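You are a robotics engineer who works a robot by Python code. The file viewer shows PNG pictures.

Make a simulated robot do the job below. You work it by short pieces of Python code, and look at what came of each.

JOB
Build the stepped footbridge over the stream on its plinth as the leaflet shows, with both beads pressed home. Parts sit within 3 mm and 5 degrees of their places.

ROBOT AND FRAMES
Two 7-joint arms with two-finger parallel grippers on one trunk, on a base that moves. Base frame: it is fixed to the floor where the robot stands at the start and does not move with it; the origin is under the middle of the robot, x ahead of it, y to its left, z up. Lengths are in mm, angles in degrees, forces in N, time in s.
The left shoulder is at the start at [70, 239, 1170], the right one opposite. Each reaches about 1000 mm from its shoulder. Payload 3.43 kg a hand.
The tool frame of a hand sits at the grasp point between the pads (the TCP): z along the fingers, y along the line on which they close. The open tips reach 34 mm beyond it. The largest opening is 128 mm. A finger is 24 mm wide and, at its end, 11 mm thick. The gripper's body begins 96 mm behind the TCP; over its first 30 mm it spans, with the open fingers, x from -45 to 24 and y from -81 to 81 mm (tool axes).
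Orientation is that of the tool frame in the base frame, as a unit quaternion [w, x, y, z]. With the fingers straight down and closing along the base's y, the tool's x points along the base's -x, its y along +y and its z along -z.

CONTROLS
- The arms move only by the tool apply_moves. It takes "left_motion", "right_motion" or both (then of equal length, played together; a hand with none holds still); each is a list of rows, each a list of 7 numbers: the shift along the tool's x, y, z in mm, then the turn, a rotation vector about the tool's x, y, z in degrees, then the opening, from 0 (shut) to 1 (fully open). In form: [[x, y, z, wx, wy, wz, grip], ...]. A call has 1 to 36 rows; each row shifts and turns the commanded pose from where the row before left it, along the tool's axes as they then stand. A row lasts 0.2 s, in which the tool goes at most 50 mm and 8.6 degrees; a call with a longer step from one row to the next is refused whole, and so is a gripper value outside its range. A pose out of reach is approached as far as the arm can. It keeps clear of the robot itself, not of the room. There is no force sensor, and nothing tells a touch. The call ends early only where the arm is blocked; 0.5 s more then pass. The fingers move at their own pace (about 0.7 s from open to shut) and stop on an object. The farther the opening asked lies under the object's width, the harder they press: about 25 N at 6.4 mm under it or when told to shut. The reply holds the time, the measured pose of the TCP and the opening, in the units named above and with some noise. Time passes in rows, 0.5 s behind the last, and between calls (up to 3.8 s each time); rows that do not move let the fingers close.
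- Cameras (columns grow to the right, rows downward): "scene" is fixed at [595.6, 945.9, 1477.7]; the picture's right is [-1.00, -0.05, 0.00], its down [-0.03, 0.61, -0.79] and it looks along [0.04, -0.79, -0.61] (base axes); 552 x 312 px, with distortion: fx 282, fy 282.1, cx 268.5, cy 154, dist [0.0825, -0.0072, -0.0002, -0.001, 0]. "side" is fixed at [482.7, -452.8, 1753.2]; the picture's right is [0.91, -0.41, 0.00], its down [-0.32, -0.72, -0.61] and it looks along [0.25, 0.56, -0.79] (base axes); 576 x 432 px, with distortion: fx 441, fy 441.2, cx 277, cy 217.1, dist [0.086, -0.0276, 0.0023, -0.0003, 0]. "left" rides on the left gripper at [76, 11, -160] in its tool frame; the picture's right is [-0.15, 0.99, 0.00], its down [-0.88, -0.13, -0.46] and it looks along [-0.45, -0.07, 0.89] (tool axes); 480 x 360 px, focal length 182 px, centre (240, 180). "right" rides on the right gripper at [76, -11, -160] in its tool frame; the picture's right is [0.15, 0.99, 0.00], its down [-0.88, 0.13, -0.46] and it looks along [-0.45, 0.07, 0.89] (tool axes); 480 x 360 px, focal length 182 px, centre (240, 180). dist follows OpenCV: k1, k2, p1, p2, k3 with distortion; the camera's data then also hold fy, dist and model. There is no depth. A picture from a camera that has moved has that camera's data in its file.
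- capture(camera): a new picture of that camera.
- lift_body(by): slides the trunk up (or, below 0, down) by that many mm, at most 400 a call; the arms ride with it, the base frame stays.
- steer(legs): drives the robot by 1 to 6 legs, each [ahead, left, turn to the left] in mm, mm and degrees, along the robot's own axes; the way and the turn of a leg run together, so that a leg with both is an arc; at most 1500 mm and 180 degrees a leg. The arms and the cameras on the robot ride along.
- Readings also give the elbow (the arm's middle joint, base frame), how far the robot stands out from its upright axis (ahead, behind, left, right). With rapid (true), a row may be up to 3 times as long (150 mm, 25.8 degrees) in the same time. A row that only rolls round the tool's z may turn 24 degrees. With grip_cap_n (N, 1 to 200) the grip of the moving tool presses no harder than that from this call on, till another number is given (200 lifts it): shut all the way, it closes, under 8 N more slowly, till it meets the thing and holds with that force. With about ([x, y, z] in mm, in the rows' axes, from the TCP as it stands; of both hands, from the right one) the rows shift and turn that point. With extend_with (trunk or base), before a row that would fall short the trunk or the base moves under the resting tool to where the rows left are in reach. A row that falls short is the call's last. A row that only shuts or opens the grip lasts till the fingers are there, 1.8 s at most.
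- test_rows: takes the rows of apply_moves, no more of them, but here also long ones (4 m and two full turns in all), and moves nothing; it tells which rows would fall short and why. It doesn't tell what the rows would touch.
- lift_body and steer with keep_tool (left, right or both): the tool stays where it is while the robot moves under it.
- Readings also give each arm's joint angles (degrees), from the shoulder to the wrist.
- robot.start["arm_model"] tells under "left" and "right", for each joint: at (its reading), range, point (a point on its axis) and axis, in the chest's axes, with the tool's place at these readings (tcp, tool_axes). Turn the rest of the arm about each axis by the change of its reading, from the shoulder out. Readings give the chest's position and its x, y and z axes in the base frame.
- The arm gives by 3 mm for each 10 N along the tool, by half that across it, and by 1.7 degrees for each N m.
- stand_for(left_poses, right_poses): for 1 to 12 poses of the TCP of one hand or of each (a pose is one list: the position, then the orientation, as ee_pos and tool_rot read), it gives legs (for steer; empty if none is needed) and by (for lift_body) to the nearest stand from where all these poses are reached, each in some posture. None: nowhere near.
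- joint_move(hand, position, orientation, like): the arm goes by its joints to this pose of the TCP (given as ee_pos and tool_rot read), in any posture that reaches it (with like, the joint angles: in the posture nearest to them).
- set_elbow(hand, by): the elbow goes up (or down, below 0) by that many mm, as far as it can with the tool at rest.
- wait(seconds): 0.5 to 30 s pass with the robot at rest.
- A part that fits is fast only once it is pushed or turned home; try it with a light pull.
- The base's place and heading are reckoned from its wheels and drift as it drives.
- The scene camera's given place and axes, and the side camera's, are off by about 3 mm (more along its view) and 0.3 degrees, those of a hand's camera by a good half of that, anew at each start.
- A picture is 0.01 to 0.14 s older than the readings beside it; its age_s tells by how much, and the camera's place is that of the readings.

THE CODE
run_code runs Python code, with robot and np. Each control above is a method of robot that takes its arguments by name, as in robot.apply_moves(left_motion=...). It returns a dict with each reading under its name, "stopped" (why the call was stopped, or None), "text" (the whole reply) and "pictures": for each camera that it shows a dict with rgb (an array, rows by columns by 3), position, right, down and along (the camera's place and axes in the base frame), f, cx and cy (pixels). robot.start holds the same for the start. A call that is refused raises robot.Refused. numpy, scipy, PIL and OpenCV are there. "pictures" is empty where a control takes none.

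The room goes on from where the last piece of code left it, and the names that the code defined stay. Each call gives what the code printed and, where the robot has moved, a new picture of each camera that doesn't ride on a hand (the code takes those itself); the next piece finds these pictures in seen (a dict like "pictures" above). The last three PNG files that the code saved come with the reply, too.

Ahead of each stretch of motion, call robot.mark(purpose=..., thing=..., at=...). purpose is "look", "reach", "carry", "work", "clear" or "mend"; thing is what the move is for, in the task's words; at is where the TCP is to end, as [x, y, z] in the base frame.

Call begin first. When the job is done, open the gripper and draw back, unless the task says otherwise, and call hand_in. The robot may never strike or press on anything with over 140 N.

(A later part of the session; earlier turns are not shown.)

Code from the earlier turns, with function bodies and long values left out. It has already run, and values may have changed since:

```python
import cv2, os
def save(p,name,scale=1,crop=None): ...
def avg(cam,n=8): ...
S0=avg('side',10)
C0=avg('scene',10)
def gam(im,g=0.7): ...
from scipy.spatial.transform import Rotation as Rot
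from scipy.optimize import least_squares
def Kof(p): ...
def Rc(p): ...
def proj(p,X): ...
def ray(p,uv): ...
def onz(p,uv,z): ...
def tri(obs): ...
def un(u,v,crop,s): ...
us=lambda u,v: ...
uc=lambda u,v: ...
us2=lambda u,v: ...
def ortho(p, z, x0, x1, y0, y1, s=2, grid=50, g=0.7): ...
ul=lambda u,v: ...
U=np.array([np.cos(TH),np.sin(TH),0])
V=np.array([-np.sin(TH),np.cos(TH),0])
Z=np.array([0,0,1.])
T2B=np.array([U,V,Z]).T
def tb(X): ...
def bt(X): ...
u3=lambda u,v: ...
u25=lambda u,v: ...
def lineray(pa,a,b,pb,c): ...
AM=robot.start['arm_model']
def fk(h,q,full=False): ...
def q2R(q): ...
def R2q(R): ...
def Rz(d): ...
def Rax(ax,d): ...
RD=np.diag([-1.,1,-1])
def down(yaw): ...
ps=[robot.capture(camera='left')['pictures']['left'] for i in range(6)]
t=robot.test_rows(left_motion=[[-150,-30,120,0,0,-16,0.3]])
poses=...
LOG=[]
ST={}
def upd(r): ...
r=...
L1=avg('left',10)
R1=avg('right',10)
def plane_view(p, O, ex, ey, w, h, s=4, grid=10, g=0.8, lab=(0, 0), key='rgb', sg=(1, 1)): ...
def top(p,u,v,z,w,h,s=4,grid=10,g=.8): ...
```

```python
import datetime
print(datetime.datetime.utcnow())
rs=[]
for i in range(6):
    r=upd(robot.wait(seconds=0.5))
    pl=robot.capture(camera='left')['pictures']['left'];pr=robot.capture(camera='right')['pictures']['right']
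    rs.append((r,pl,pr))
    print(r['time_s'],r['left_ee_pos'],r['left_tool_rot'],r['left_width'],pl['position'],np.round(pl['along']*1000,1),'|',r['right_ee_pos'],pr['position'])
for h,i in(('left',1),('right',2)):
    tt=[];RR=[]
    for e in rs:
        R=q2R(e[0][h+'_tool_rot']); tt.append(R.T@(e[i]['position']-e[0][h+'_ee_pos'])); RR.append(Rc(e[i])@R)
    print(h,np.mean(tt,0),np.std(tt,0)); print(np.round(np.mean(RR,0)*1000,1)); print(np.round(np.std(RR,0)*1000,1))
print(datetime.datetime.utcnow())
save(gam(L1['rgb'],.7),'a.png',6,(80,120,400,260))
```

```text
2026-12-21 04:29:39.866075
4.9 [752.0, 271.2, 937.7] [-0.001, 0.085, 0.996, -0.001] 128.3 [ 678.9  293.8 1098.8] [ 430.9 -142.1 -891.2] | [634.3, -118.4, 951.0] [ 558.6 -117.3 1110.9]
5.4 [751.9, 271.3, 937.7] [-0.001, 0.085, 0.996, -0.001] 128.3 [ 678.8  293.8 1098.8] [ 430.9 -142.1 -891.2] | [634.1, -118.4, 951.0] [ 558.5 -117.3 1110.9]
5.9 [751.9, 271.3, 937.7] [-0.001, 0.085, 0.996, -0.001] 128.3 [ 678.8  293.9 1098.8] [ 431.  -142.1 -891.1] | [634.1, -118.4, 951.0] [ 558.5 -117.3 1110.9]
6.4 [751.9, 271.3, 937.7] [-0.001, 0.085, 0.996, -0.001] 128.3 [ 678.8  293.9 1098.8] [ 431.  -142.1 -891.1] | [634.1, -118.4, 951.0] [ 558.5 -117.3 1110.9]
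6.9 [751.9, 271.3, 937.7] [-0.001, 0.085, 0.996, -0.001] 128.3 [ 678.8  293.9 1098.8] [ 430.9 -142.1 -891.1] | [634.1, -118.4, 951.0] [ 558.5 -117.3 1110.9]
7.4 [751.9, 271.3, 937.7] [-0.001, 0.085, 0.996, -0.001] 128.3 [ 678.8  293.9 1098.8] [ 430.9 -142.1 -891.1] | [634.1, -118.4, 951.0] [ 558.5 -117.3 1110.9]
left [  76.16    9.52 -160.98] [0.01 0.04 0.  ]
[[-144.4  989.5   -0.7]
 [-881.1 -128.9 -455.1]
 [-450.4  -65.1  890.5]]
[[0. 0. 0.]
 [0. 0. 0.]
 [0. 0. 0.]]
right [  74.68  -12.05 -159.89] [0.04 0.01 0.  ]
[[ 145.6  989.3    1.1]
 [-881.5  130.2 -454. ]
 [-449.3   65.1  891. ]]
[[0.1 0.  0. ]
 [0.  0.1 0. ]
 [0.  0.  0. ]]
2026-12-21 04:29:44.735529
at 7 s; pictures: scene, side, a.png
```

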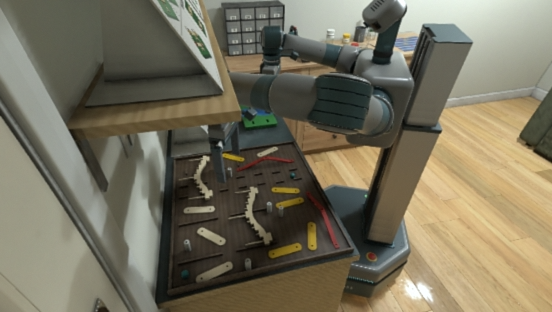

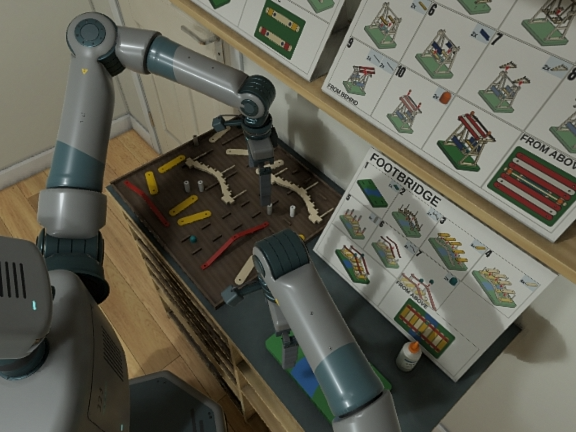

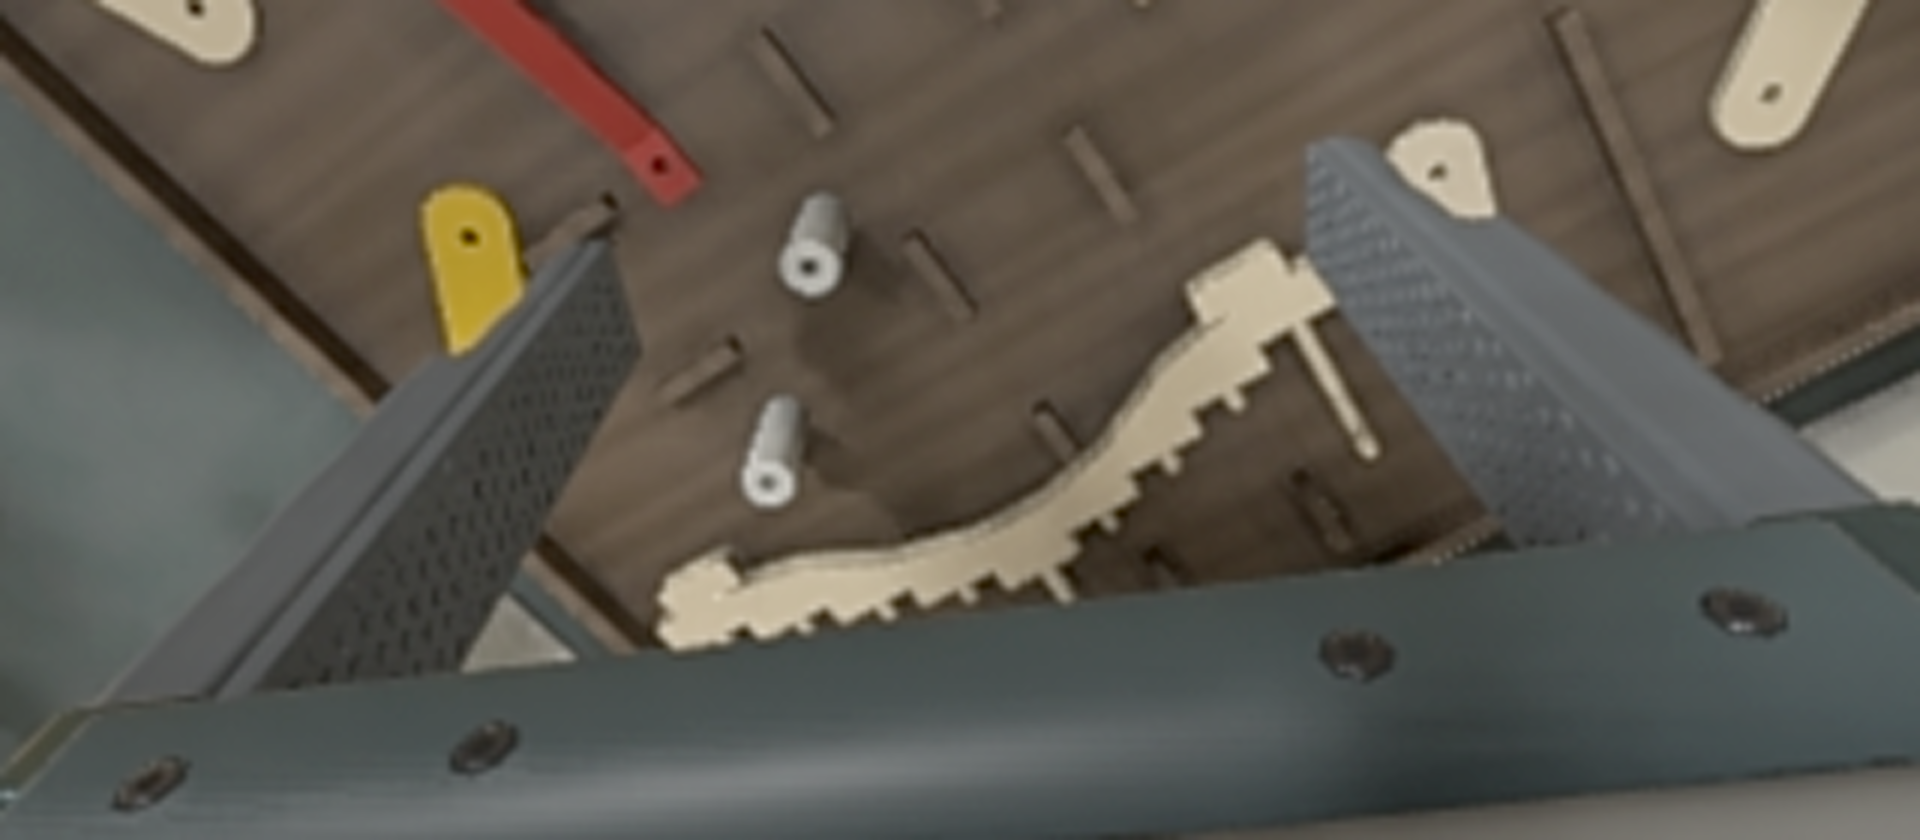

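```python
def onplane(p,uv,P0,n):
    v=ray(p,uv); t=((np.asarray(P0,float)-p['position'])@n)/(v@n); return p['position']+v*np.asarray(t)[...,None]
for name,uv in {'br1 low':(320,570),'br1 top':(232,420),'br2 low':(390,466),'br2top':(360,410),'br2b':(408,420)}.items():
    print(name,tb(onplane(C0,u3(*uv),bt([1010,0,0]),U)))
print('side br',tb(onplane(S0,u25(900,350),bt([1010,0,0]),U)))
print('wall line',tb(onz(C0,u3(470,905),822)),tb(onz(C0,u3(505,395),822)),tb(onz(S0,u25(615,283),822)),tb(onz(S0,u25(862,478),822)))
print('wall L1',tb(onz(L1,u3(1150,580),822)),tb(onz(L1,u3(1438,425),822)))
# nominal hand-eye
def nomHE(s):
    c,sn=np.cos(np.radians(8.3)),np.sin(np.radians(8.3)); t=np.radians(27.05)
    right=np.array([-s*sn,c,0]); out=np.array([c,s*sn,0]); along=-out*np.sin(t)+np.array([0,0,1])*np.cos(t); dn=np.cross(along,right)
    return np.array([75.8,s*11.,-160.]),np.array([right,dn,along])
HE={'left':nomHE(1),'right':nomHE(-1)}
print(HE['left'][1]*1000)
def toolcam(h,p):
    t,R=HE[h]; q=dict(p); q['position']=t.copy(); q['right'],q['down'],q['along']=R; return q
tl=toolcam('left',L1); ua=lambda u,v:un(u,v,(80,120),6)
ex,ey,ez=np.eye(3)
for n,uv,y in [('Ltip near',(608,240),-64.15),('Ltip far',(641,350),-64.15),('Lbase far',(463,668),-64.15),('Lbase near',(258,690),-64.15),('Rtip near',(1308,150),64.15),('Rtip far',(1309,248),64.15),('Rbase far',(1515,545),64.15),('Rbase near',(1680,528),64.15)]:
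    print(n,onplane(tl,ua(*uv),[0,y,0],ey))
for n,uv in [('R1',(1345,140)),('R2',(1375,150)),('R3',(1455,215)),('R4',(1500,220)),('R5',(1880,500)),('L3',(470,355)),('L4',(440,360)),('L5',(105,700))]:
    print(n,onplane(tl,ua(*uv),[12,0,0],ex))
save(np.hstack([cv2.resize(gam(C0['rgb'])[90:200,300:365],None,fx=8,fy=8,interpolation=cv2.INTER_CUBIC),cv2.resize(gam(S0['rgb'])[50:160,85:150],None,fx=8,fy=8,interpolation=cv2.INTER_CUBIC)]),'a.png')
```

```text
br1 low [1010.    358.5  1152.46]
br1 top [1010.    369.22 1255.94]
br2 low [1010.    202.58 1105.02]
br2top [1010.    217.1  1162.01]
br2b [1010.    127.17 1093.9 ]
side br [1010.    -84.67 1020.57]
wall line [1006.02  375.44  822.  ] [1011.47 -342.6   822.  ] [1003.33  374.96  822.  ] [1007.37  -69.94  822.  ]
wall L1 [1011.28  205.12  822.  ] [999.84 350.54 822.  ]
[[-144.36  989.53    0.  ]
 [-881.28 -128.57 -454.77]
 [-450.    -65.65  890.61]]
Ltip near [ 14.19 -64.15  30.39]
Ltip far [ -8.43 -64.15  29.79]
Lbase far [ -9.83 -64.15 -56.19]
Lbase near [ 12.83 -64.15 -83.44]
Rtip near [12.27 64.15 31.61]
Rtip far [-6.4  64.15 31.11]
Rbase far [-10.55  64.15 -54.94]
Rbase near [ 11.85  64.15 -82.45]
R1 [12.   71.78 35.16]
R2 [12.   74.55 27.34]
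R3 [12.   74.88 -6.73]
R4 [ 12.    79.61 -10.81]
R5 [ 12.    80.95 -81.98]
L3 [ 12.   -74.81  -9.57]
L4 [ 12.   -79.46  -9.95]
L5 [ 12.   -81.27 -81.33]
at 7 s; pictures: a.png
```

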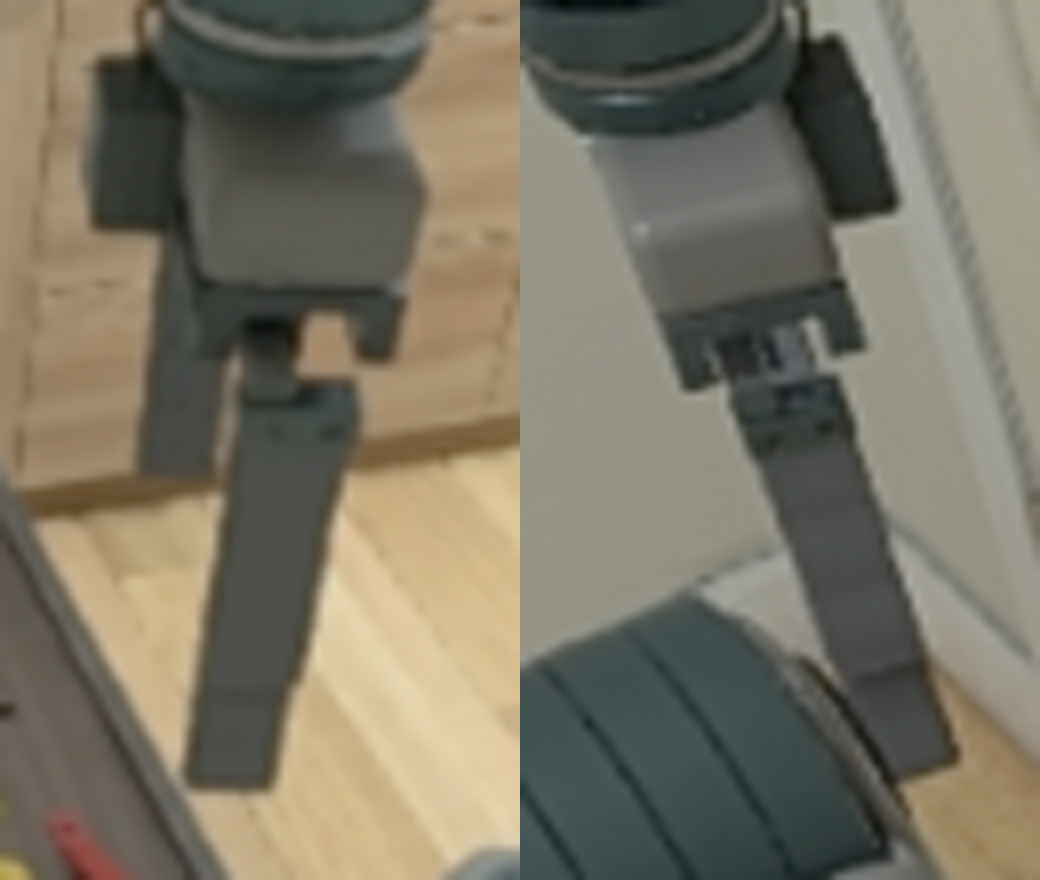

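```python
def wallv(p): return plane_view(p,bt([1008,100,1080]),-V,Z,800,520,1.5,50,.7,lab=(100,1080),sg=(-1,1))
save(np.vstack([wallv(C0),wallv(S0)]),'a.png'); save(gam(C0['rgb']),'b.png',8,(60,110,200,210))
```

```text
at 7 s; pictures: a.png, b.png
```

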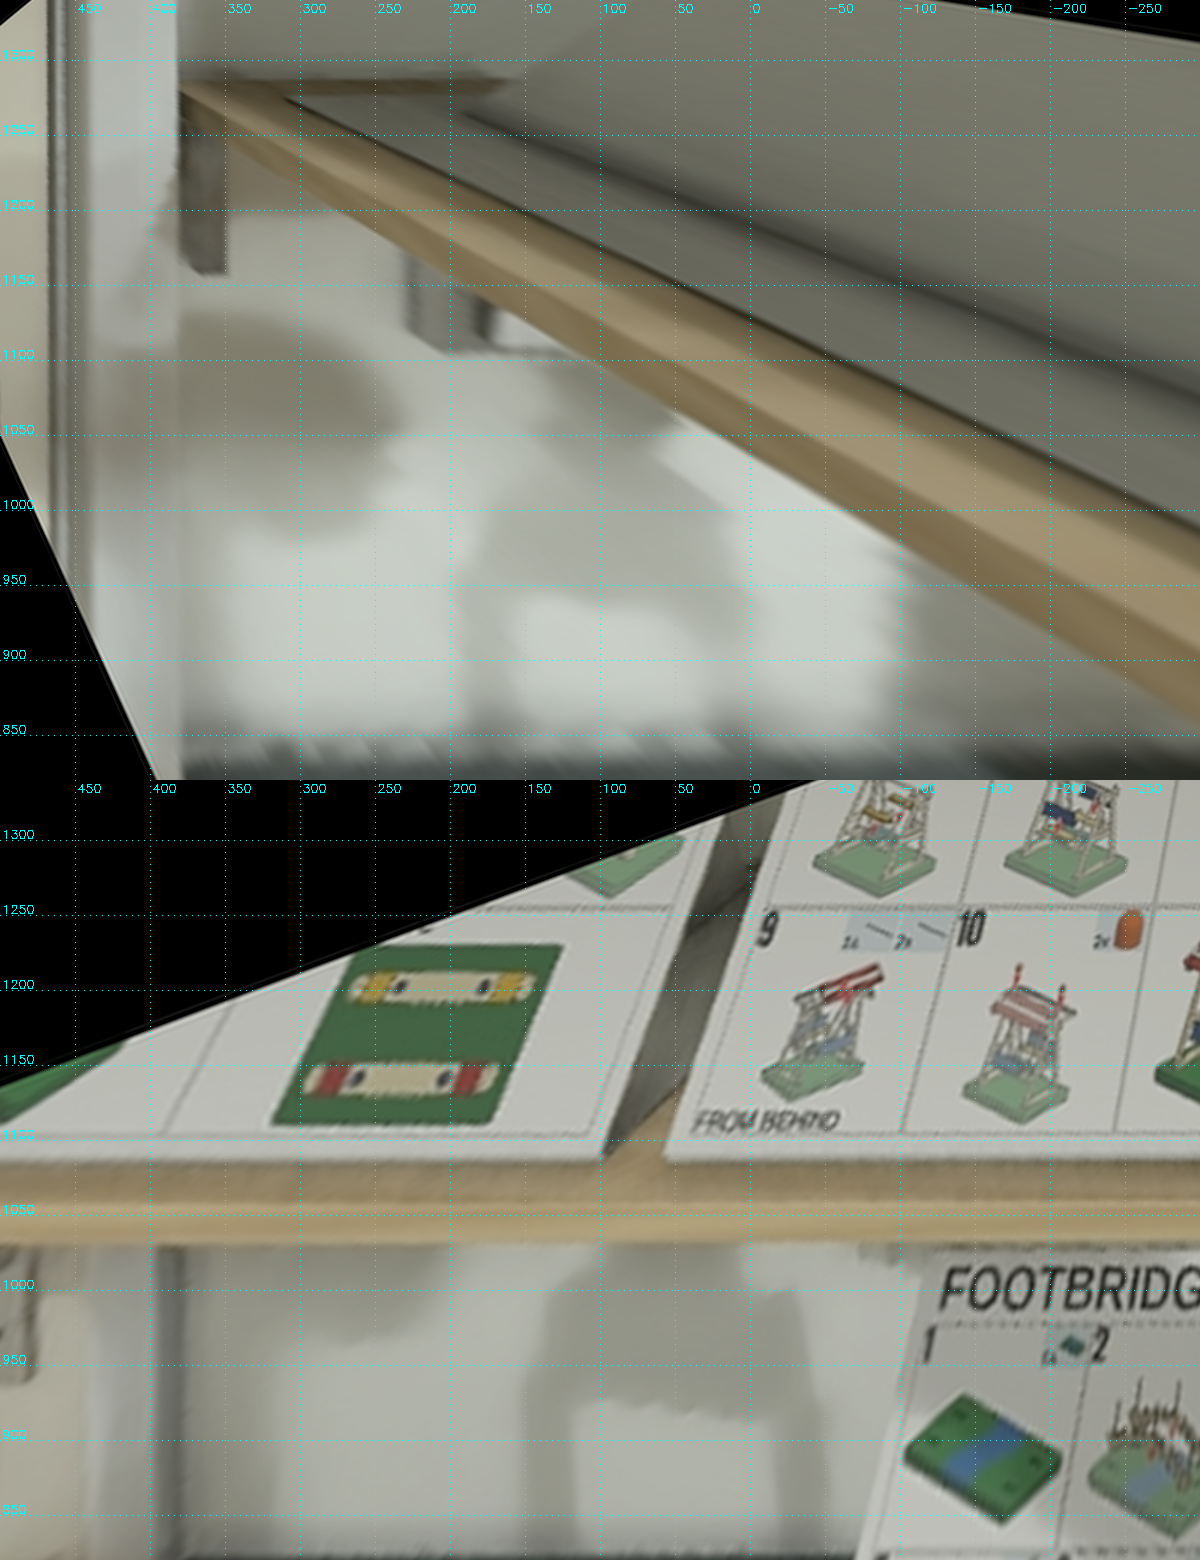

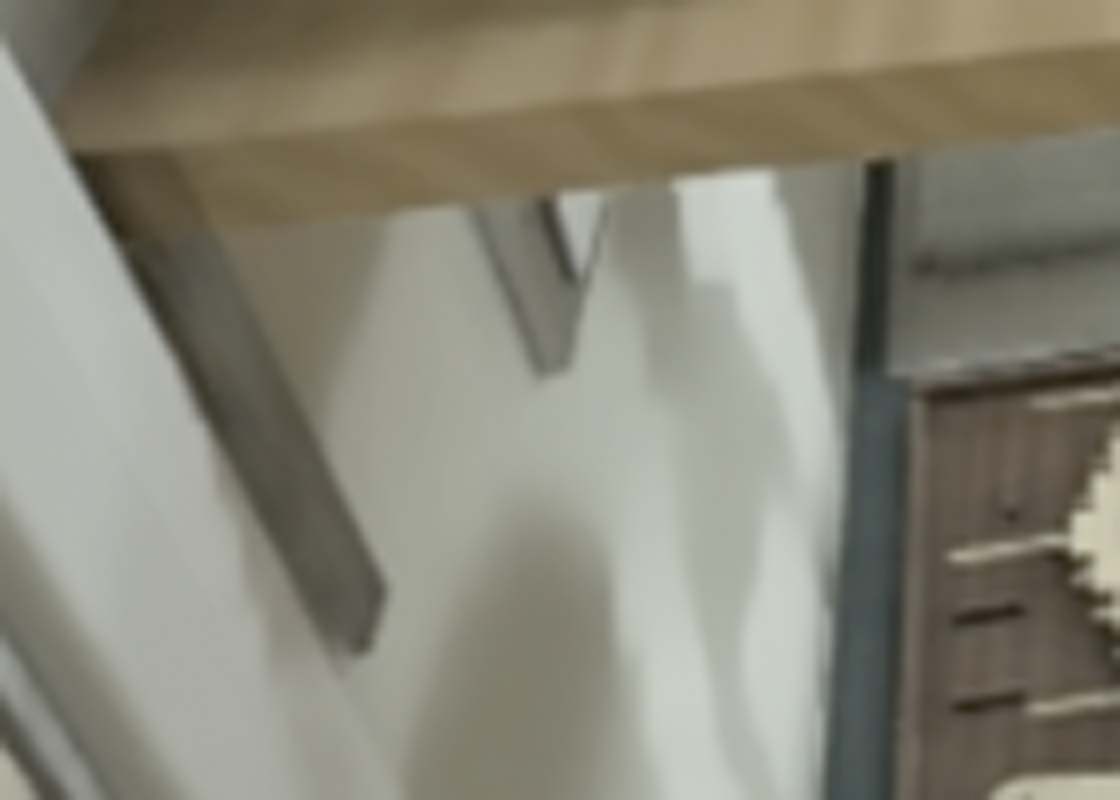

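```python
from scipy.spatial.transform import Slerp
from scipy.ndimage import gaussian_filter1d, map_coordinates, gaussian_filter
def T(p):
    q=dict(p)
    for k in ['position','right','down','along']: q[k]=tb(p[k])
    return q
def meas(h,r=None):
    r=r or ST; return tb(r[h+'_ee_pos']), T2B.T@q2R(r[h+'_tool_rot'])
def rv(R): return np.degrees(Rot.from_matrix(R).as_rotvec())
def Rv(w): return Rot.from_rotvec(np.radians(w)).as_matrix()
CMD={h:[*meas(h),1.0] for h in('left','right')}
def dense(start,wps):
    # wps: (p,R,grip,speed mm/row[,deg/row]); None keeps the last value
    p0,R0,g0=start; ts=[0];ps=[p0];Rs=[R0];gs=[g0]
    for w in wps:
        p=ps[-1] if w[0] is None else np.asarray(w[0],float); R=Rs[-1] if w[1] is None else w[1]; g=gs[-1] if w[2] is None else w[2]
        sp=w[3] if len(w)>3 else 42; wsp=w[4] if len(w)>4 else 7.5
        d=max(np.linalg.norm(p-ps[-1])/sp,np.linalg.norm(rv(Rs[-1].T@R))/wsp,abs(g-gs[-1])/0.3,0.05)
        ts.append(ts[-1]+d);ps.append(p);Rs.append(R);gs.append(g)
    return np.array(ts),np.array(ps),Rs,np.array(gs)
def sample(D,n,sig):
    ts,ps,Rs,gs=D; pad=2.2*sig; Tt=ts[-1]; m=20
    t=np.linspace(0,n,n*m+1); tt=np.clip((t-pad)/(n-2*pad),0,1)*Tt
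    P=np.stack([np.interp(tt,ts,ps[:,i]) for i in range(3)],1); G=np.interp(tt,ts,gs)
    Q=Slerp(ts,Rot.from_matrix(Rs))(np.clip(tt,0,ts[-1])).as_quat()
    for i in range(1,len(Q)):
        if Q[i]@Q[i-1]<0: Q[i]*=-1
    if sig>0:
        P=gaussian_filter1d(P,sig*m,axis=0,mode='nearest',truncate=2.2);Q=gaussian_filter1d(Q,sig*m,axis=0,mode='nearest',truncate=2.2)
    out=[(P[i],Rot.from_quat(Q[i]).as_matrix(),float(G[i])) for i in range(m,len(t),m)]
    out[-1]=(ps[-1],Rs[-1],float(gs[-1])); return out
def torows(start,poses):
    p,R,_=start; rows=[]
    for P,Q,g in poses:
        rows.append([float(x) for x in np.r_[R.T@(P-p),rv(R.T@Q),np.clip(g,0,1)]]); p,R=P,Q
    return rows
def plan(left=None,right=None,sig=0.5):
    W={h:w for h,w in(('left',left),('right',right)) if w is not None}
    D={h:dense(CMD[h],w) for h,w in W.items()}
    n=int(np.ceil(max(d[0][-1] for d in D.values())+4.4*sig-1e-6)); n=max(n,1)
    return {h:sample(D[h],n,sig) for h in D}
HIST=[]
def play(P,quiet=False,**kw):
    n=len(next(iter(P.values()))); i=0
    while i<n:
        j=min(n,i+36)
        args={h+'_motion':torows(CMD[h],P[h][i:j]) for h in P}
        r=upd(robot.apply_moves(**args,**kw))
        for h in P: CMD[h]=list(P[h][j-1])
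        i=j
        if r['stopped']: print('STOPPED',r['stopped'],r['text']); break
    for h in P:
        p,R=meas(h); HIST.append((h,r['time_s'],CMD[h][0].copy(),CMD[h][1].copy(),p,R))
        if not quiet: print(h,'t',r['time_s'],'n',n,'cmd',CMD[h][0],'meas-cmd',p-CMD[h][0],'rot',rv(R@CMD[h][1].T),'w',r[h+'_width'],'elbow',tb(r[h+'_elbow']).round(),'q',r[h+'_joint angles'],'chest z',r['chest position'][2])
    return r
def go(left=None,right=None,sig=0.5,quiet=False,**kw): return play(plan(left,right,sig),quiet,**kw)
def test(P):
    out=[]
    n=len(next(iter(P.values()))); k=int(np.ceil(n/36))
    args={h+'_motion':torows(CMD[h],P[h][k-1::k] if (n%k==0) else P[h][k-1::k]+[P[h][-1]]) for h in P}
    return robot.test_rows(**args)['text']
def mark(purpose,thing,p): robot.mark(purpose=purpose,thing=thing,at=[float(round(x,1)) for x in bt(p)])
def chest():
    A=np.array(ST['chest axes']); 
    if A[0,1]>0.05 or abs(A[0,1])<=0.05: A=A
    return tb(ST['chest position']),A
A=np.array(ST['chest axes']); c=np.array(ST['chest position'])
for nm,M in(('rows',A.T),('cols',A)): print(nm,M@fk('left',ST['left_joint angles'])[0]+c,ST['left_ee_pos'])
def chestT():
    A=np.array(ST['chest axes']).T; u,s,vt=np.linalg.svd(A); return tb(ST['chest position']),T2B.T@(u@vt)
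def simik(h,poses,q=None):
    c,A=chestT(); q=np.array(ST[h+'_joint angles'] if q is None else q,float); out=[]
    rg=np.array(AM[h]['range'])
    for P,Q,g in poses:
        for it in range(12):
            p,R,pts,ax=fk(h,q,True); e=np.r_[A.T@(P-c)-p,300*Rot.from_matrix(A.T@Q@R.T).as_rotvec()]
            J=np.r_[np.cross(ax,p-pts).T,300*ax.T]
            q+=np.degrees(J.T@np.linalg.solve(J@J.T+25*np.eye(6),e))
        p,R,pts,ax=fk(h,q,True); out.append((q.copy(),pts@A.T+c))
    return out
def shelfclear(pts):
    best=1e9
    for a,b,r0,r1 in((pts[3],pts[4],65,58),(pts[4],pts[5],58,48)):
        for t in np.linspace(0,1,12):
            x=a+(b-a)*t; d=np.linalg.norm([max(790-x[0],0),max(x[1]-395,0),max(1260-x[2],0)])-(r0+(r1-r0)*t); best=min(best,d)
    return best
G=lambda w:w/128.3
P=plan(left=[((905,2,918),down(-1.4),G(30)),((934,-1,885),None,G(20),20)])
print(test(P))
```

```text
rows [747.21 270.13 939.58] [751.9, 271.3, 937.7]
cols [601.22 434.77 944.31] [751.9, 271.3, 937.7]
every row is in reach
at 7 s; pictures: scene, side
```

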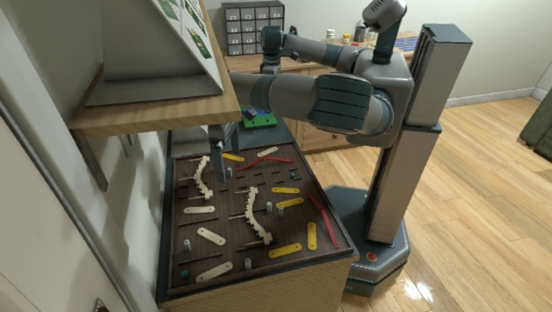

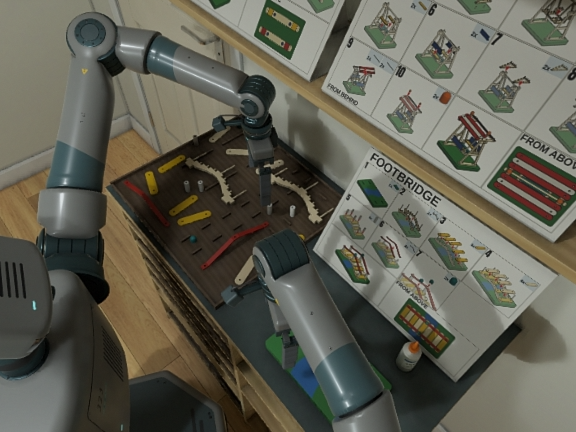

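```python
for q,pts in simik('left',P['left']): print(q.round(),pts[3].round(),pts[5].round(),round(shelfclear(pts)))
# hand-over geometry: arch frame columns a,h,n
def handover(C,yaw,tilt,aoff):
    Rl=Rz(yaw)@Rax([0,1,0],-tilt)@down(0)     # giver; tool z pitched towards +u (before yaw)
    h=-Rl[:,0]; n=-Rl[:,2]; a=Rl[:,1]
    pl=np.array(C)-30*Rl[:,2]*1.0              # C: point on the pin
    Rr=np.array([-a*1.0,np.cross(-h,-a),-h]).T
    pr=np.array(C)+a*aoff+h*(-66+8+34)
    return pl,Rl,pr,Rr
for yaw,tilt in((-90,45),(-75,45),(-90,55),(-105,45)):
    pl,Rl,pr,Rr=handover((600,-150,1010),yaw,tilt,-42)
    st=[np.array([934,-1,865.]),down(-1.4),.1]
    D=dense(st,[((925,-1,930),None,None),((760,-20,960),down(-25),None),(pl,Rl,None)]); S=sample(D,26,.5)
    o=simik('left',P['left']+S); print(yaw,tilt,'L',o[-1][0].round(),o[-1][1][3].round(),o[-1][1][5].round())
    D=dense(CMD['right'],[(pr,Rr,None)]); o=simik('right',sample(D,14,.5)); print('   R',o[-1][0].round(),o[-1][1][3].round(),o[-1][1][5].round(),'tool x',Rr[:,0])
    for yw in(90,-90):
        D=dense([pr,Rr,0],[((655,-387+42*np.sign(yw),900),down(yw),None)]); o2=simik('right',sample(D,20,.5),o[-1][0]); print('      place',yw,o2[-1][0].round(),o2[-1][1][3].round())
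print(chestT())
```

```text
[-24. 124.  25. 111. 118. -76.  33.] [ 604.  313. 1238.] [ 803.   48. 1173.] 22
[-28. 127.  25. 107. 120. -74.  36.] [ 618.  293. 1244.] [ 826.   37. 1169.] 12
[-33. 130.  26. 101. 122. -73.  40.] [ 635.  265. 1248.] [ 857.   24. 1163.] 1
[-37. 134.  27.  94. 124. -71.  43.] [ 653.  237. 1247.] [ 887.   10. 1157.] -9
[-41. 136.  27.  90. 125. -71.  45.] [ 667.  218. 1242.] [ 909.    2. 1148.] -11
[-43. 136.  28.  87. 125. -70.  44.] [ 676.  209. 1233.] [ 923.    0. 1134.] -8
[-45. 137.  28.  85. 126. -69.  43.] [ 683.  203. 1226.] [ 932.   -1. 1123.] -2
[-46. 137.  28.  85. 126. -69.  42.] [ 684.  202. 1225.] [ 934.   -1. 1121.] -1
-90 45 L [-21. 111.  51. 142. 122. -46.   2.] [ 581.  375. 1176.] [ 600.   38. 1198.]
   R [ 79.   5. -54. 117. -80.  81. -94.] [ 501. -565.  958.] [ 558. -300. 1160.] tool x [-1. -0. -0.]
      place 90 [  84.   10.  -64.  100.  -91.  115. -208.] [ 485. -600.  993.]
      place -90 [ 91.  22. -73. 100. -86. 107. -37.] [ 435. -666. 1037.]
-75 45 L [-13. 115.  47. 149. 107. -43.  32.] [ 562.  369. 1212.] [ 551.   32. 1198.]
   R [  78.    3.  -52.  110.  -70.   88. -112.] [ 506. -552.  948.] [ 598. -306. 1160.] tool x [-0.97 -0.26 -0.  ]
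      place 90 [  83.    9.  -62.  100.  -93.  117. -208.] [ 487. -595.  983.]
      place -90 [ 92.  22. -74. 100. -86. 106. -37.] [ 434. -666. 1041.]
-90 55 L [-20. 103.  47. 146. 118. -39.   0.] [ 571.  403. 1124.] [ 600.   68. 1163.]
   R [ 85.   2. -57. 115. -79.  87. -92.] [ 512. -551.  999.] [ 558. -272. 1184.] tool x [-1. -0. -0.]
      place 90 [  85.   10.  -65.  100.  -91.  115. -208.] [ 485. -601.  995.]
      place -90 [ 92.  22. -74. 100. -86. 106. -37.] [ 434. -666. 1041.]
-105 45 L [-30. 111.  56. 135. 136. -51. -24.] [ 601.  365. 1164.] [ 649.   32. 1198.]
   R [ 82.   5. -57. 123. -91.  78. -75.] [ 502. -569.  979.] [ 521. -284. 1160.] tool x [-0.97  0.26 -0.  ]
      place 90 [  86.   11.  -67.  100.  -90.  113. -208.] [ 483. -605. 1005.]
      place -90 [ 91.  21. -73. 100. -86. 107. -37.] [ 435. -665. 1035.]
(array([ 170.43, -124.43, 1020.  ]), array([[ 0.9 ,  0.44,  0.  ],
       [-0.44,  0.9 , -0.  ],
       [-0.  , -0.  ,  1.  ]]))
at 7 s; pictures: none, as the robot has not moved
```

```python
mark('reach','arch',(934,-1,862))
r=upd(robot.set_elbow(hand='left',by=-80)); print(r['stopped'],tb(r['left_elbow']),r['left_joint angles'],meas('left')[0]-CMD['left'][0],r['chest position'])
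CMD['left'][:2]=meas('left')
P=plan(left=[((905,2,918),down(-1.4),G(30)),((934,-1,885),None,G(20),20)])
cl=[round(shelfclear(pts)) for q,pts in simik('left',P['left'])]; print(cl)
def shot(h,n=8):
    p=T(avg(h,n)); p['hand']=h; p['cmd']=[CMD[h][0].copy(),CMD[h][1].copy()]; p['meas']=meas(h); p['w']=ST[h+'_width']; p['t']=ST['time_s']; return p
def top(p,u,v,z,w,h,s=4,grid=10,g=.8): return plane_view(p,[u,v,z],-ey,ex,w,h,s,grid,g,lab=(v,u),sg=(-1,1))
if min(cl)>20:
    play(P); L2=shot('left')
    save(gam(L2['rgb'],.8),'a.png',3); save(top(L2,900,0,839,260,160,6),'b.png')
```

```text
None [ 624.94  342.47 1161.2 ] [-38.6, 113.6, 49.9, 112.7, 110.1, -90.7, 39.6] [ 0.2  -0.37 -0.3 ] [198.7, -71.7, 1020.8]
[38, 36, 31, 26, 25, 32, 38, 39]
left t 11.5 n 8 cmd [934.  -1. 885.] meas-cmd [-1.23 -0.14  0.9 ] rot [-0.11  0.02  0.16] w 19.7 elbow [ 693.  240. 1172.] q [-53.3, 128.7, 47.3, 86.6, 112.9, -79.3, 49.6] chest z 1019.4
at 12 s; pictures: scene, side, a.png, b.png
```

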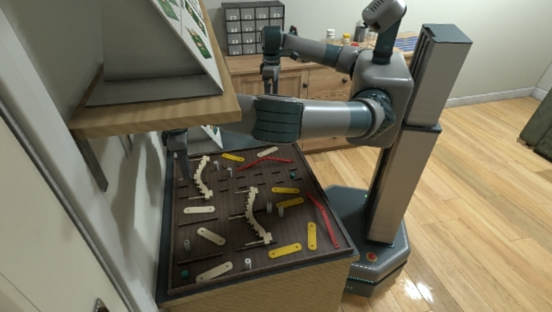

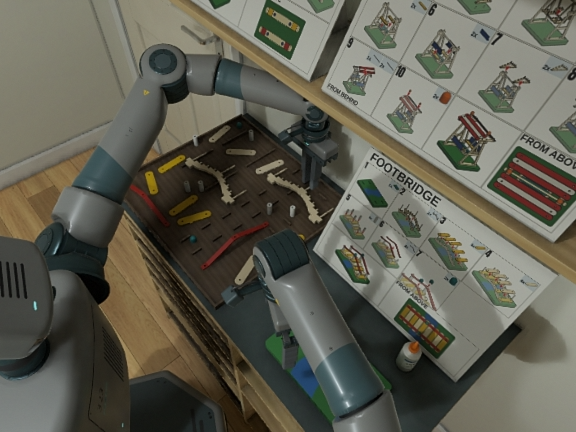

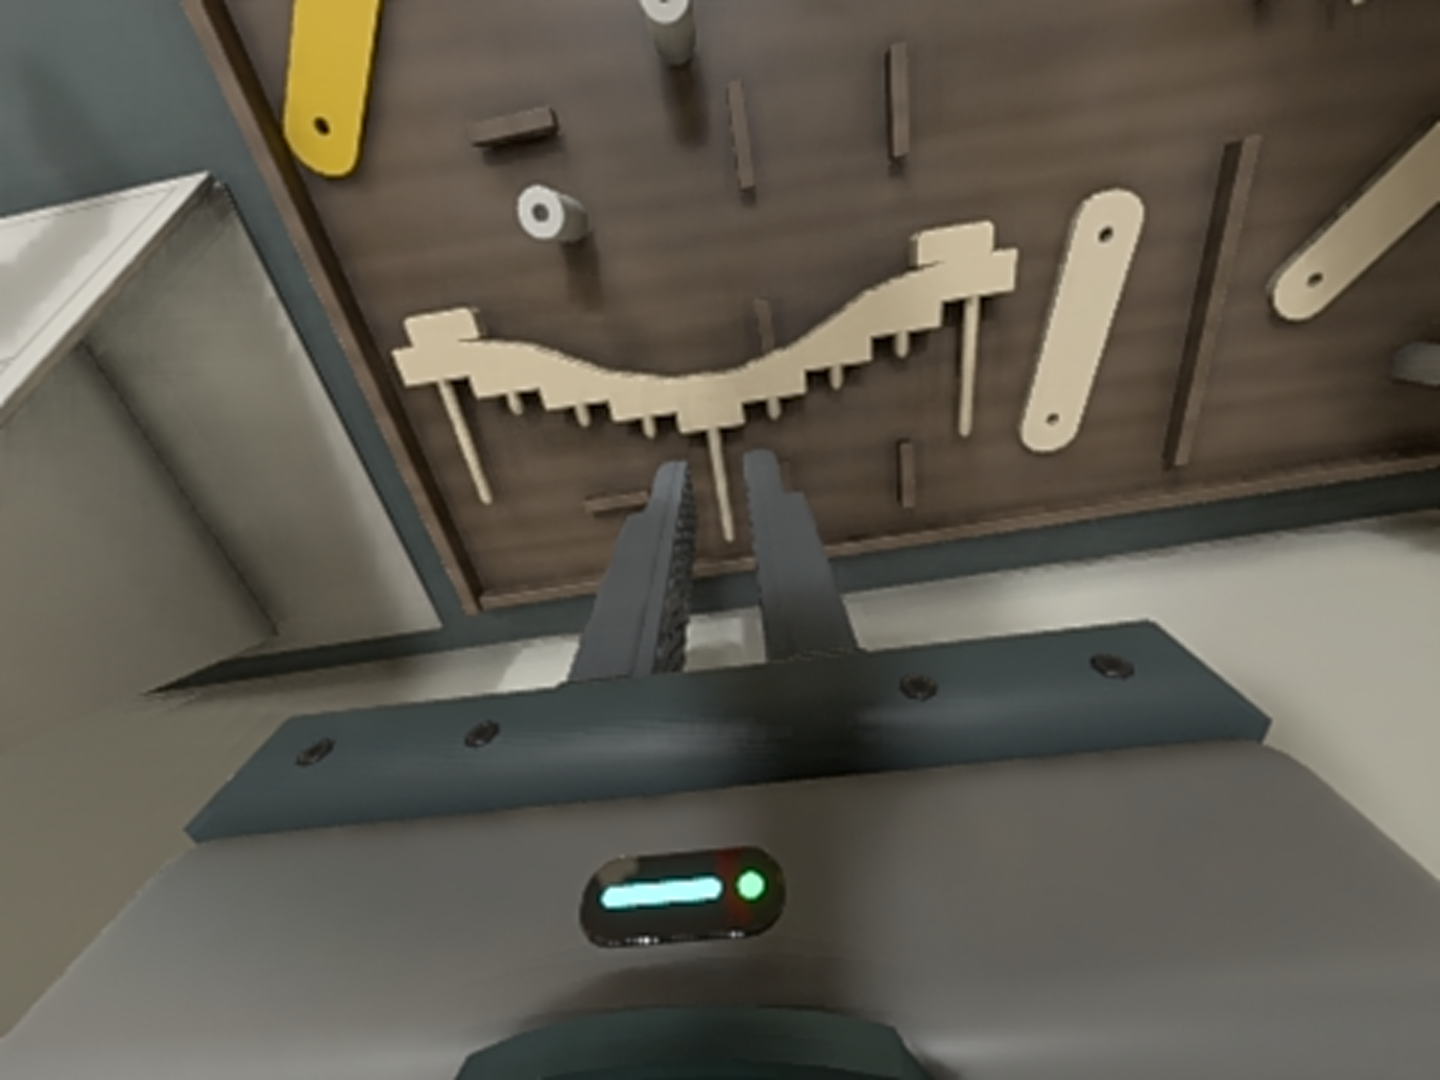

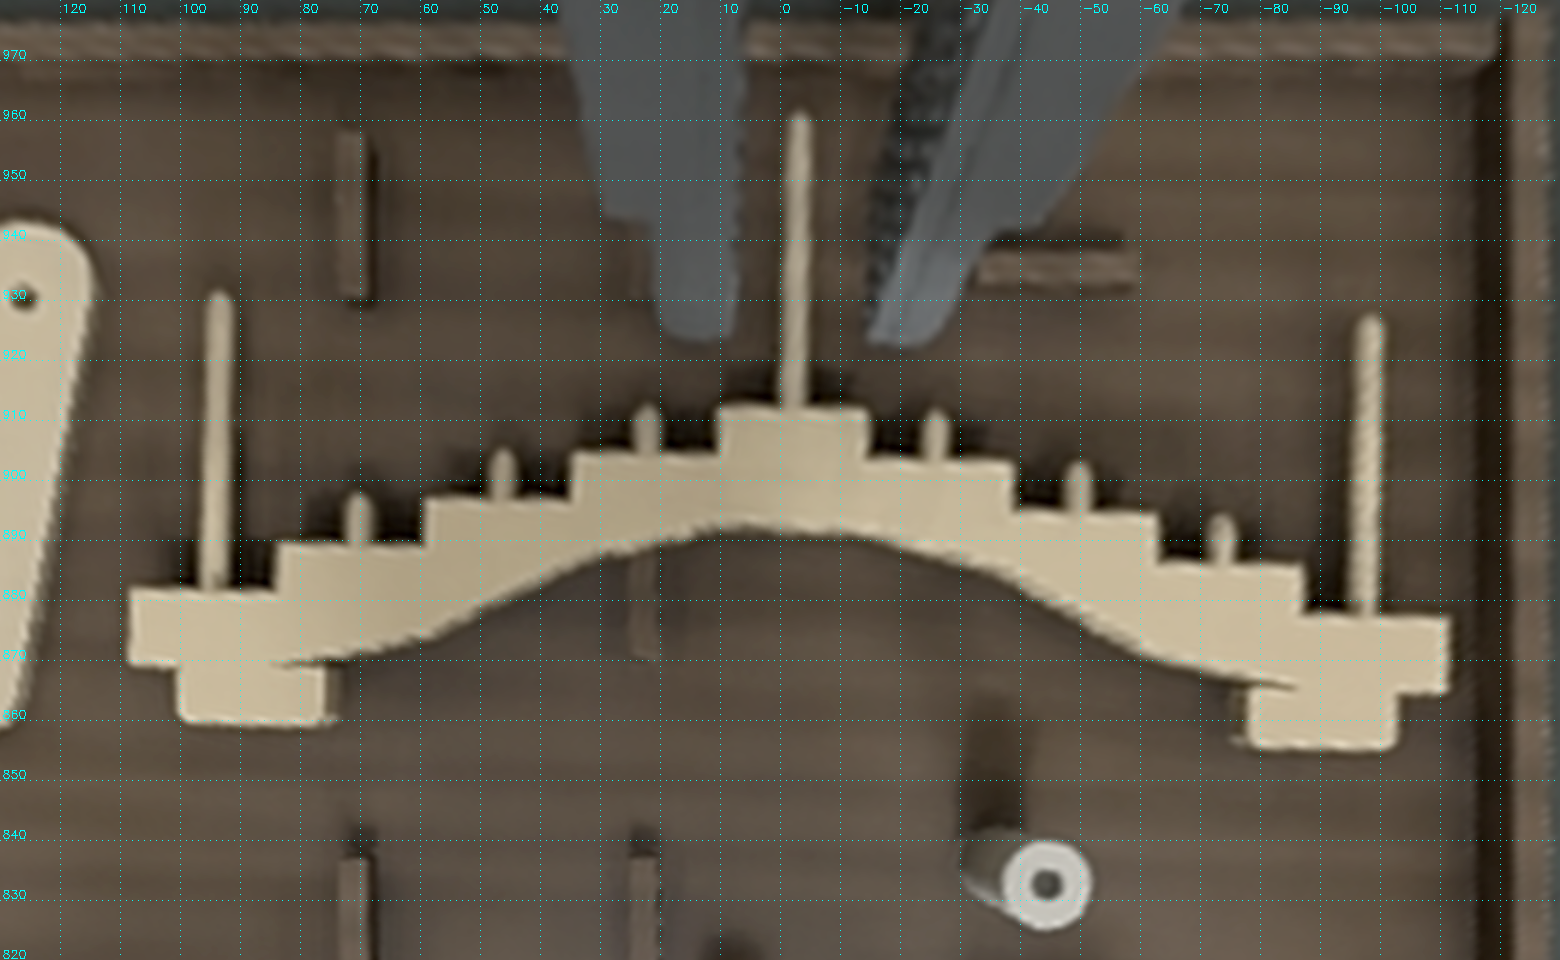

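```python
r=go(left=[((934,-1.1,866),None,G(14),10)])
def grip(h,w,**kw):
    g=float(np.clip(G(w),0,1)); r=upd(robot.apply_moves(**{h+'_motion':[[0,0,0,0,0,0,g]]},**kw)); CMD[h][2]=g
    p,R=meas(h); print('grip',h,'t',r['time_s'],'w',r[h+'_width'],'meas-cmd',p-CMD[h][0],r['stopped']); return r
L3=shot('left')
save(top(L3,915,0,839,120,110,8),'a.png')
```

```text
left t 13.0 n 5 cmd [934.   -1.1 866. ] meas-cmd [-2.09 -0.84  1.7 ] rot [-0.1   0.13  0.03] w 13.9 elbow [ 693.  235. 1175.] q [-53.4, 129.5, 44.1, 87.2, 113.7, -76.0, 49.3] chest z 1019.6
at 13 s; pictures: scene, side, a.png
```

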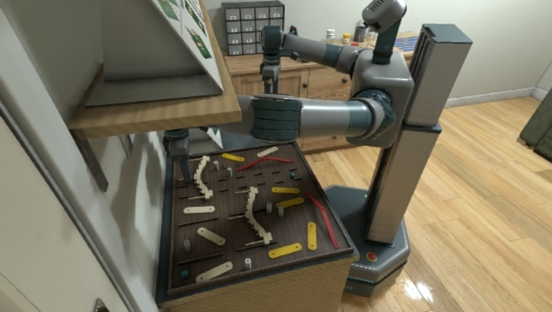

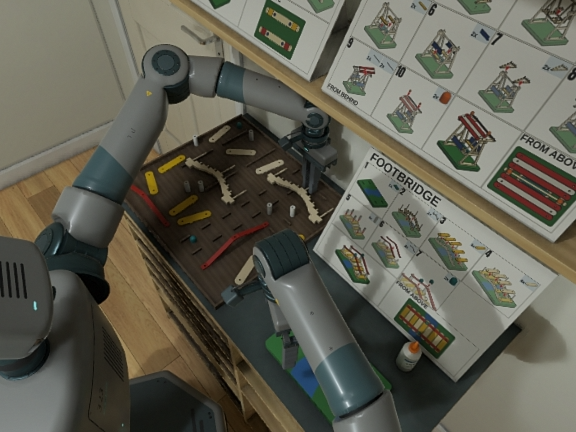

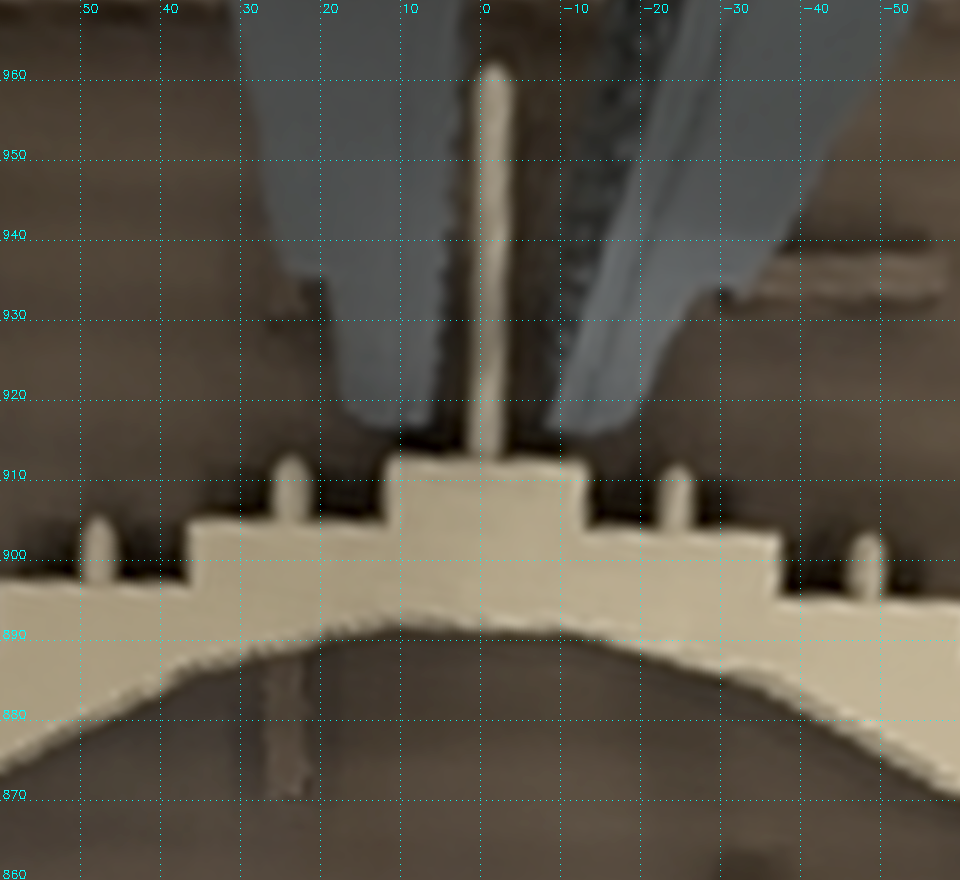

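```python
LIB=r'''
def box(t,R,lo,hi): return (np.asarray(t,float),R,np.asarray(lo,float),np.asarray(hi,float))
def occluded(C,X,boxes,eps=0.0):
    occ=np.zeros(len(X),bool)
    for t,R,lo,hi in boxes:
        c=(C-t)@R; d=(X-C)@R
        d=np.where(np.abs(d)<1e-9,1e-9,d)
        t0=(lo-c)/d;t1=(hi-c)/d
        a=np.minimum(t0,t1).max(1);b=np.maximum(t0,t1).min(1)
        occ|=(a<b)&(a<1-eps)&(b>0)
    return occ
def toolof(p):
    t,R=HE[p['hand']]; Rt=Rc(p).T@R; return p['position']-Rt@t,Rt
def handboxes(t,R,w,m=2.5):
    B=[box(t,R,(-46,-84,-126),(25+m,84,-96+m))]
    for s in(1,-1):
        for z0,z1,th,hw in((-8,34,11,12),(-100,-8,17,13.5)):
            y=sorted([s*(w/2-m),s*(w/2+th+m)]); B.append(box(t,R,(-hw-m,y[0],z0),(hw+m,y[1],z1+m)))
    return B
def seg(a,b,nout,step=1.5,trim=1.5):
    a=np.asarray(a,float);b=np.asarray(b,float);L=np.linalg.norm(b-a);d=(b-a)/L
    n=max(1,int((L-2*trim)/step)); s=trim+(np.arange(n)+.5)*(L-2*trim)/n
    return np.c_[a+s[:,None]*d,np.tile(d,(n,1)),np.tile(np.asarray(nout,float),(n,1))]
def cylsil(c,a,b,r,step=1.5,trim=0.):
    a=np.asarray(a,float);b=np.asarray(b,float);d=(b-a)/np.linalg.norm(b-a); w=c-a; w=w-d*(w@d); w/=np.linalg.norm(w); s=np.cross(d,w)
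    return np.r_[seg(a+s*r,b+s*r,s,step,trim),seg(a-s*r,b-s*r,-s,step,trim)]
def arc(c,r,a0,a1,n,sgn=1):
    t=np.radians(a0+(np.arange(n)+.5)/n*(a1-a0)); o=np.c_[np.cos(t),np.sin(t),0*t]
    return np.c_[np.asarray(c,float)+r*o,np.c_[-np.sin(t),np.cos(t),0*t],sgn*o]
def measure_edges(p,X,Tn,N,rng=2.0,chan=None,pol=0):
    uv=proj(p,X); t=proj(p,X+Tn*.3)-uv; t/=np.linalg.norm(t,axis=1)[:,None]+1e-12
    n=np.c_[-t[:,1],t[:,0]]; n*=np.sign(((proj(p,X+N*.3)-uv)*n).sum(1)+1e-12)[:,None]
    st=.125; s=np.arange(-rng-.5,rng+.5+st/2,st)
    key='_spl'
    if key not in p:
        from scipy.ndimage import spline_filter
        p[key]=[spline_filter(gaussian_filter(p['f32'][...,c].astype(float),0.45),3) for c in range(3)]
    prof=0
    for o in(-.5,0,.5):
        q=uv[:,None]+s[None,:,None]*n[:,None]+o*t[:,None]
        prof=prof+np.stack([map_coordinates(p[key][c],[q[...,1],q[...,0]],order=3,prefilter=False,mode='nearest') for c in range(3)],-1)/3
    g=(prof[:,8:]-prof[:,:-8]); s2=s[4:-4]
    if chan is None: m=np.linalg.norm(g,axis=2)
    else:
        m=-(g*np.asarray(chan,float).reshape(-1,1,3)).sum(2)
    pk=np.zeros_like(m,bool); pk[:,1:-1]=(m[:,1:-1]>=m[:,:-2])&(m[:,1:-1]>m[:,2:])
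    sc=np.where(pk,m*np.exp(-.5*(s2/rng)**2),-1); i=np.clip(sc.argmax(1),1,m.shape[1]-2); k=np.arange(len(X))
    a,b,c=m[k,i-1],m[k,i],m[k,i+1]; off=s2[i]+st*np.clip(.5*(a-c)/(a-2*b+c-1e-9),-1,1)
    H,W=p['rgb'].shape[:2]
    ok=(sc.max(1)>0)&(uv[:,0]>4)&(uv[:,0]<W-5)&(uv[:,1]>4)&(uv[:,1]<H-5)&((X-p['position'])@p['along']>20)
    return uv+off[:,None]*n,n,np.where(ok,b,0)
def fit(views,efun,t,R,sig_t=(30,30,30),sig_r=(10,10,10),rngs=(4,3,2,1.5,1.5),thr=10,chan=None,piv=(0,0,0),bias=(0,.3),prior=None,verbose=True):
    # views: list of (picture, boxes); priors in the part's axes
    t0,R0=(np.array(t,float),R.copy()) if prior is None else prior
    piv=np.asarray(piv,float)
    x=np.r_[R0.T@(t+R@piv-t0-R0@piv),rv(R0.T@R),bias[0]]
    def pose(x): Rn=R0@Rv(x[3:6]); return t0+R0@piv+R0@x[:3]-Rn@piv,Rn
    for rng in rngs:
        t,R=pose(x); M=[]
        for p,bx in views:
            E=efun(R.T@(p['position']-t)); Xw=E[:,:3]@R.T+t
            keep=~occluded(p['position'],Xw,bx); E=E[keep];Xw=Xw[keep]
            ch=E[:,9:12] if E.shape[1]>9 else chan
            q,n,m=measure_edges(p,Xw,E[:,3:6]@R.T,E[:,6:9]@R.T,rng,ch); k=m>thr
            M.append((p,E[k,:3],q[k],n[k],np.minimum(m[k]/40,1)))
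        def raw(x):
            t,R=pose(x); return [((proj(p,X@R.T+t)-q)*n).sum(1)+x[6] for p,X,q,n,w in M]
        def res(x):
            e=np.concatenate([r*m[4] for r,m in zip(raw(x),M)])/.3; c=max(rng/2,.8)
            e=np.sign(e)*c*np.sqrt(np.log1p((e/c)**2))
            return np.r_[e*.5,x[:3]/sig_t,x[3:6]/sig_r,(x[6]-bias[0])/bias[1]]
        s=least_squares(res,x,x_scale=[1,1,1,.5,.5,.5,.2]); x=s.x
    e=np.concatenate(raw(x)); cov=np.linalg.inv(s.jac.T@s.jac)
    t,R=pose(x)
    info=dict(n=len(e),mad=float(np.median(np.abs(e))),bias=float(x[6]),x=x,sd=np.sqrt(np.diag(cov)),M=M,raw=raw(x),cov=cov)
    if verbose: print('fit n',info['n'],'mad %.3f bias %.2f'%(info['mad'],x[6]),'dx',x[:6],'sd',info['sd'][:6])
    return t,R,info
def overlay(p,pts,crop=None,s=5,g=.8,margin=14,extra=None):
    uvs=[proj(p,X) if X.shape[1]==3 else X for X in pts]; al=np.concatenate(uvs); H,W=p['rgb'].shape[:2]
    if crop is None: crop=(max(0,int(al[:,0].min())-margin),max(0,int(al[:,1].min())-margin),min(W,int(al[:,0].max())+margin),min(H,int(al[:,1].max())+margin))
    im=cv2.resize(gam(p['rgb'],g)[crop[1]:crop[3],crop[0]:crop[2]],None,fx=s,fy=s,interpolation=cv2.INTER_LANCZOS4)
    for uv,col in zip(uvs,[(255,0,0),(0,255,255),(255,0,255),(0,0,255),(0,255,0)]*3):
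        for u,v in (uv-crop[:2]+.5)*s-.5: cv2.circle(im,(int(round(u*8)),int(round(v*8))),8,col,-1,cv2.LINE_AA,3)
    return im
def showfit(t,R,info,i=0,**kw):
    p,X,q,n,w=info['M'][i]; return overlay(p,[X@R.T+t],**kw)
def stackv(ims):
    W=max(i.shape[1] for i in ims); return np.vstack([np.pad(i,((0,4),(0,W-i.shape[1]),(0,0))) for i in ims])
def stackh(ims):
    H=max(i.shape[0] for i in ims); return np.hstack([np.pad(i,((0,H-i.shape[0]),(0,4),(0,0))) for i in ims])
'''
exec(LIB)
# arch frame: x=a (long), y=h (up), z=n
AT=8.; LP=49.5; TABH=9.5
hstep=lambda k:12+8*(4-abs(k))
def arch_edges(c):
    sn=np.sign(c[2]); out=[]
    def e(a,b,m):
        a=np.array([*a,sn*AT/2]);b=np.array([*b,sn*AT/2]);m=np.array([*m,0.]); E=seg(a,b,m)
        vis=((c-E[:,:3])@m)/abs(c[2]-sn*AT/2)*AT
        out.append(E[vis<0.35])
    for k in range(-4,5):
        h=hstep(k); e((24*k-12,h),(24*k-2.5,h),(0,1)); e((24*k+2.5,h),(24*k+12,h),(0,1))
        for s in(-1,1):
            if k==0 or np.sign(k)==s: e((24*k+12*s,h),(24*k+12*s,h-(12 if abs(k)==4 else 8)),(s,0))
        if k%4==0: out.append(cylsil(c,(24*k,h+6,0),(24*k,h+LP-6,0),2))
    for s in(-1,1):
        e((s*100,-1),(s*100,-TABH+1),(s,0)); e((s*77,-TABH),(s*99,-TABH),(0,-1)); e((s*100.5,0),(s*108,0),(0,-1))
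    return np.concatenate(out)
RA0=Rz(-1.4)@np.array([[0,1,0],[-1,0,0],[0,0,1.]])
L1t=T(L1);L1t.update(hand='left',w=128.3)
AF={}
for nm,p in(('L1',L1t),('L2',L2),('L3',L3)):
    t,R,info=fit([(p,handboxes(*toolof(p),p['w']))],arch_edges,[868,-1,839],RA0,chan=(.58,.58,.58),sig_r=(.3,.3,5))
    tt,Rt=toolof(p); print(nm,t,rv(R@RA0.T),'in tool',Rt.T@(t-tt),'tool',tt); AF[nm]=(t,R)
save(showfit(t,R,info,s=6),'a.png')
```

```text
fit n 82 mad 0.048 bias 0.02 dx [-1.38 -1.47 -2.88  0.01 -0.04  0.02] sd [0.28 5.13 7.88 0.3  0.29 0.5 ]
L1 [866.56   0.42 836.12] [-0.04 -0.    0.02] in tool [-84.49 -12.66 100.55] tool [796.49  49.06 936.79]
fit n 288 mad 0.122 bias -0.04 dx [ 0.23 -0.93 -0.35  0.04  0.04  0.13] sd [0.13 0.1  0.21 0.26 0.16 0.07]
L2 [867.07  -1.21 838.65] [ 0.04 -0.04  0.13] in tool [64.87 -0.88 47.13] tool [931.79  -1.83 885.99]
fit n 277 mad 0.115 bias -0.06 dx [-1.25 -0.78 -0.01  0.02  0.07  0.13] sd [0.13 0.09 0.19 0.25 0.14 0.07]
L3 [867.25   0.27 838.99] [ 0.07 -0.02  0.13] in tool [64.32 -0.23 28.42] tool [931.61  -1.09 867.27]
at 13 s; pictures: a.png
```

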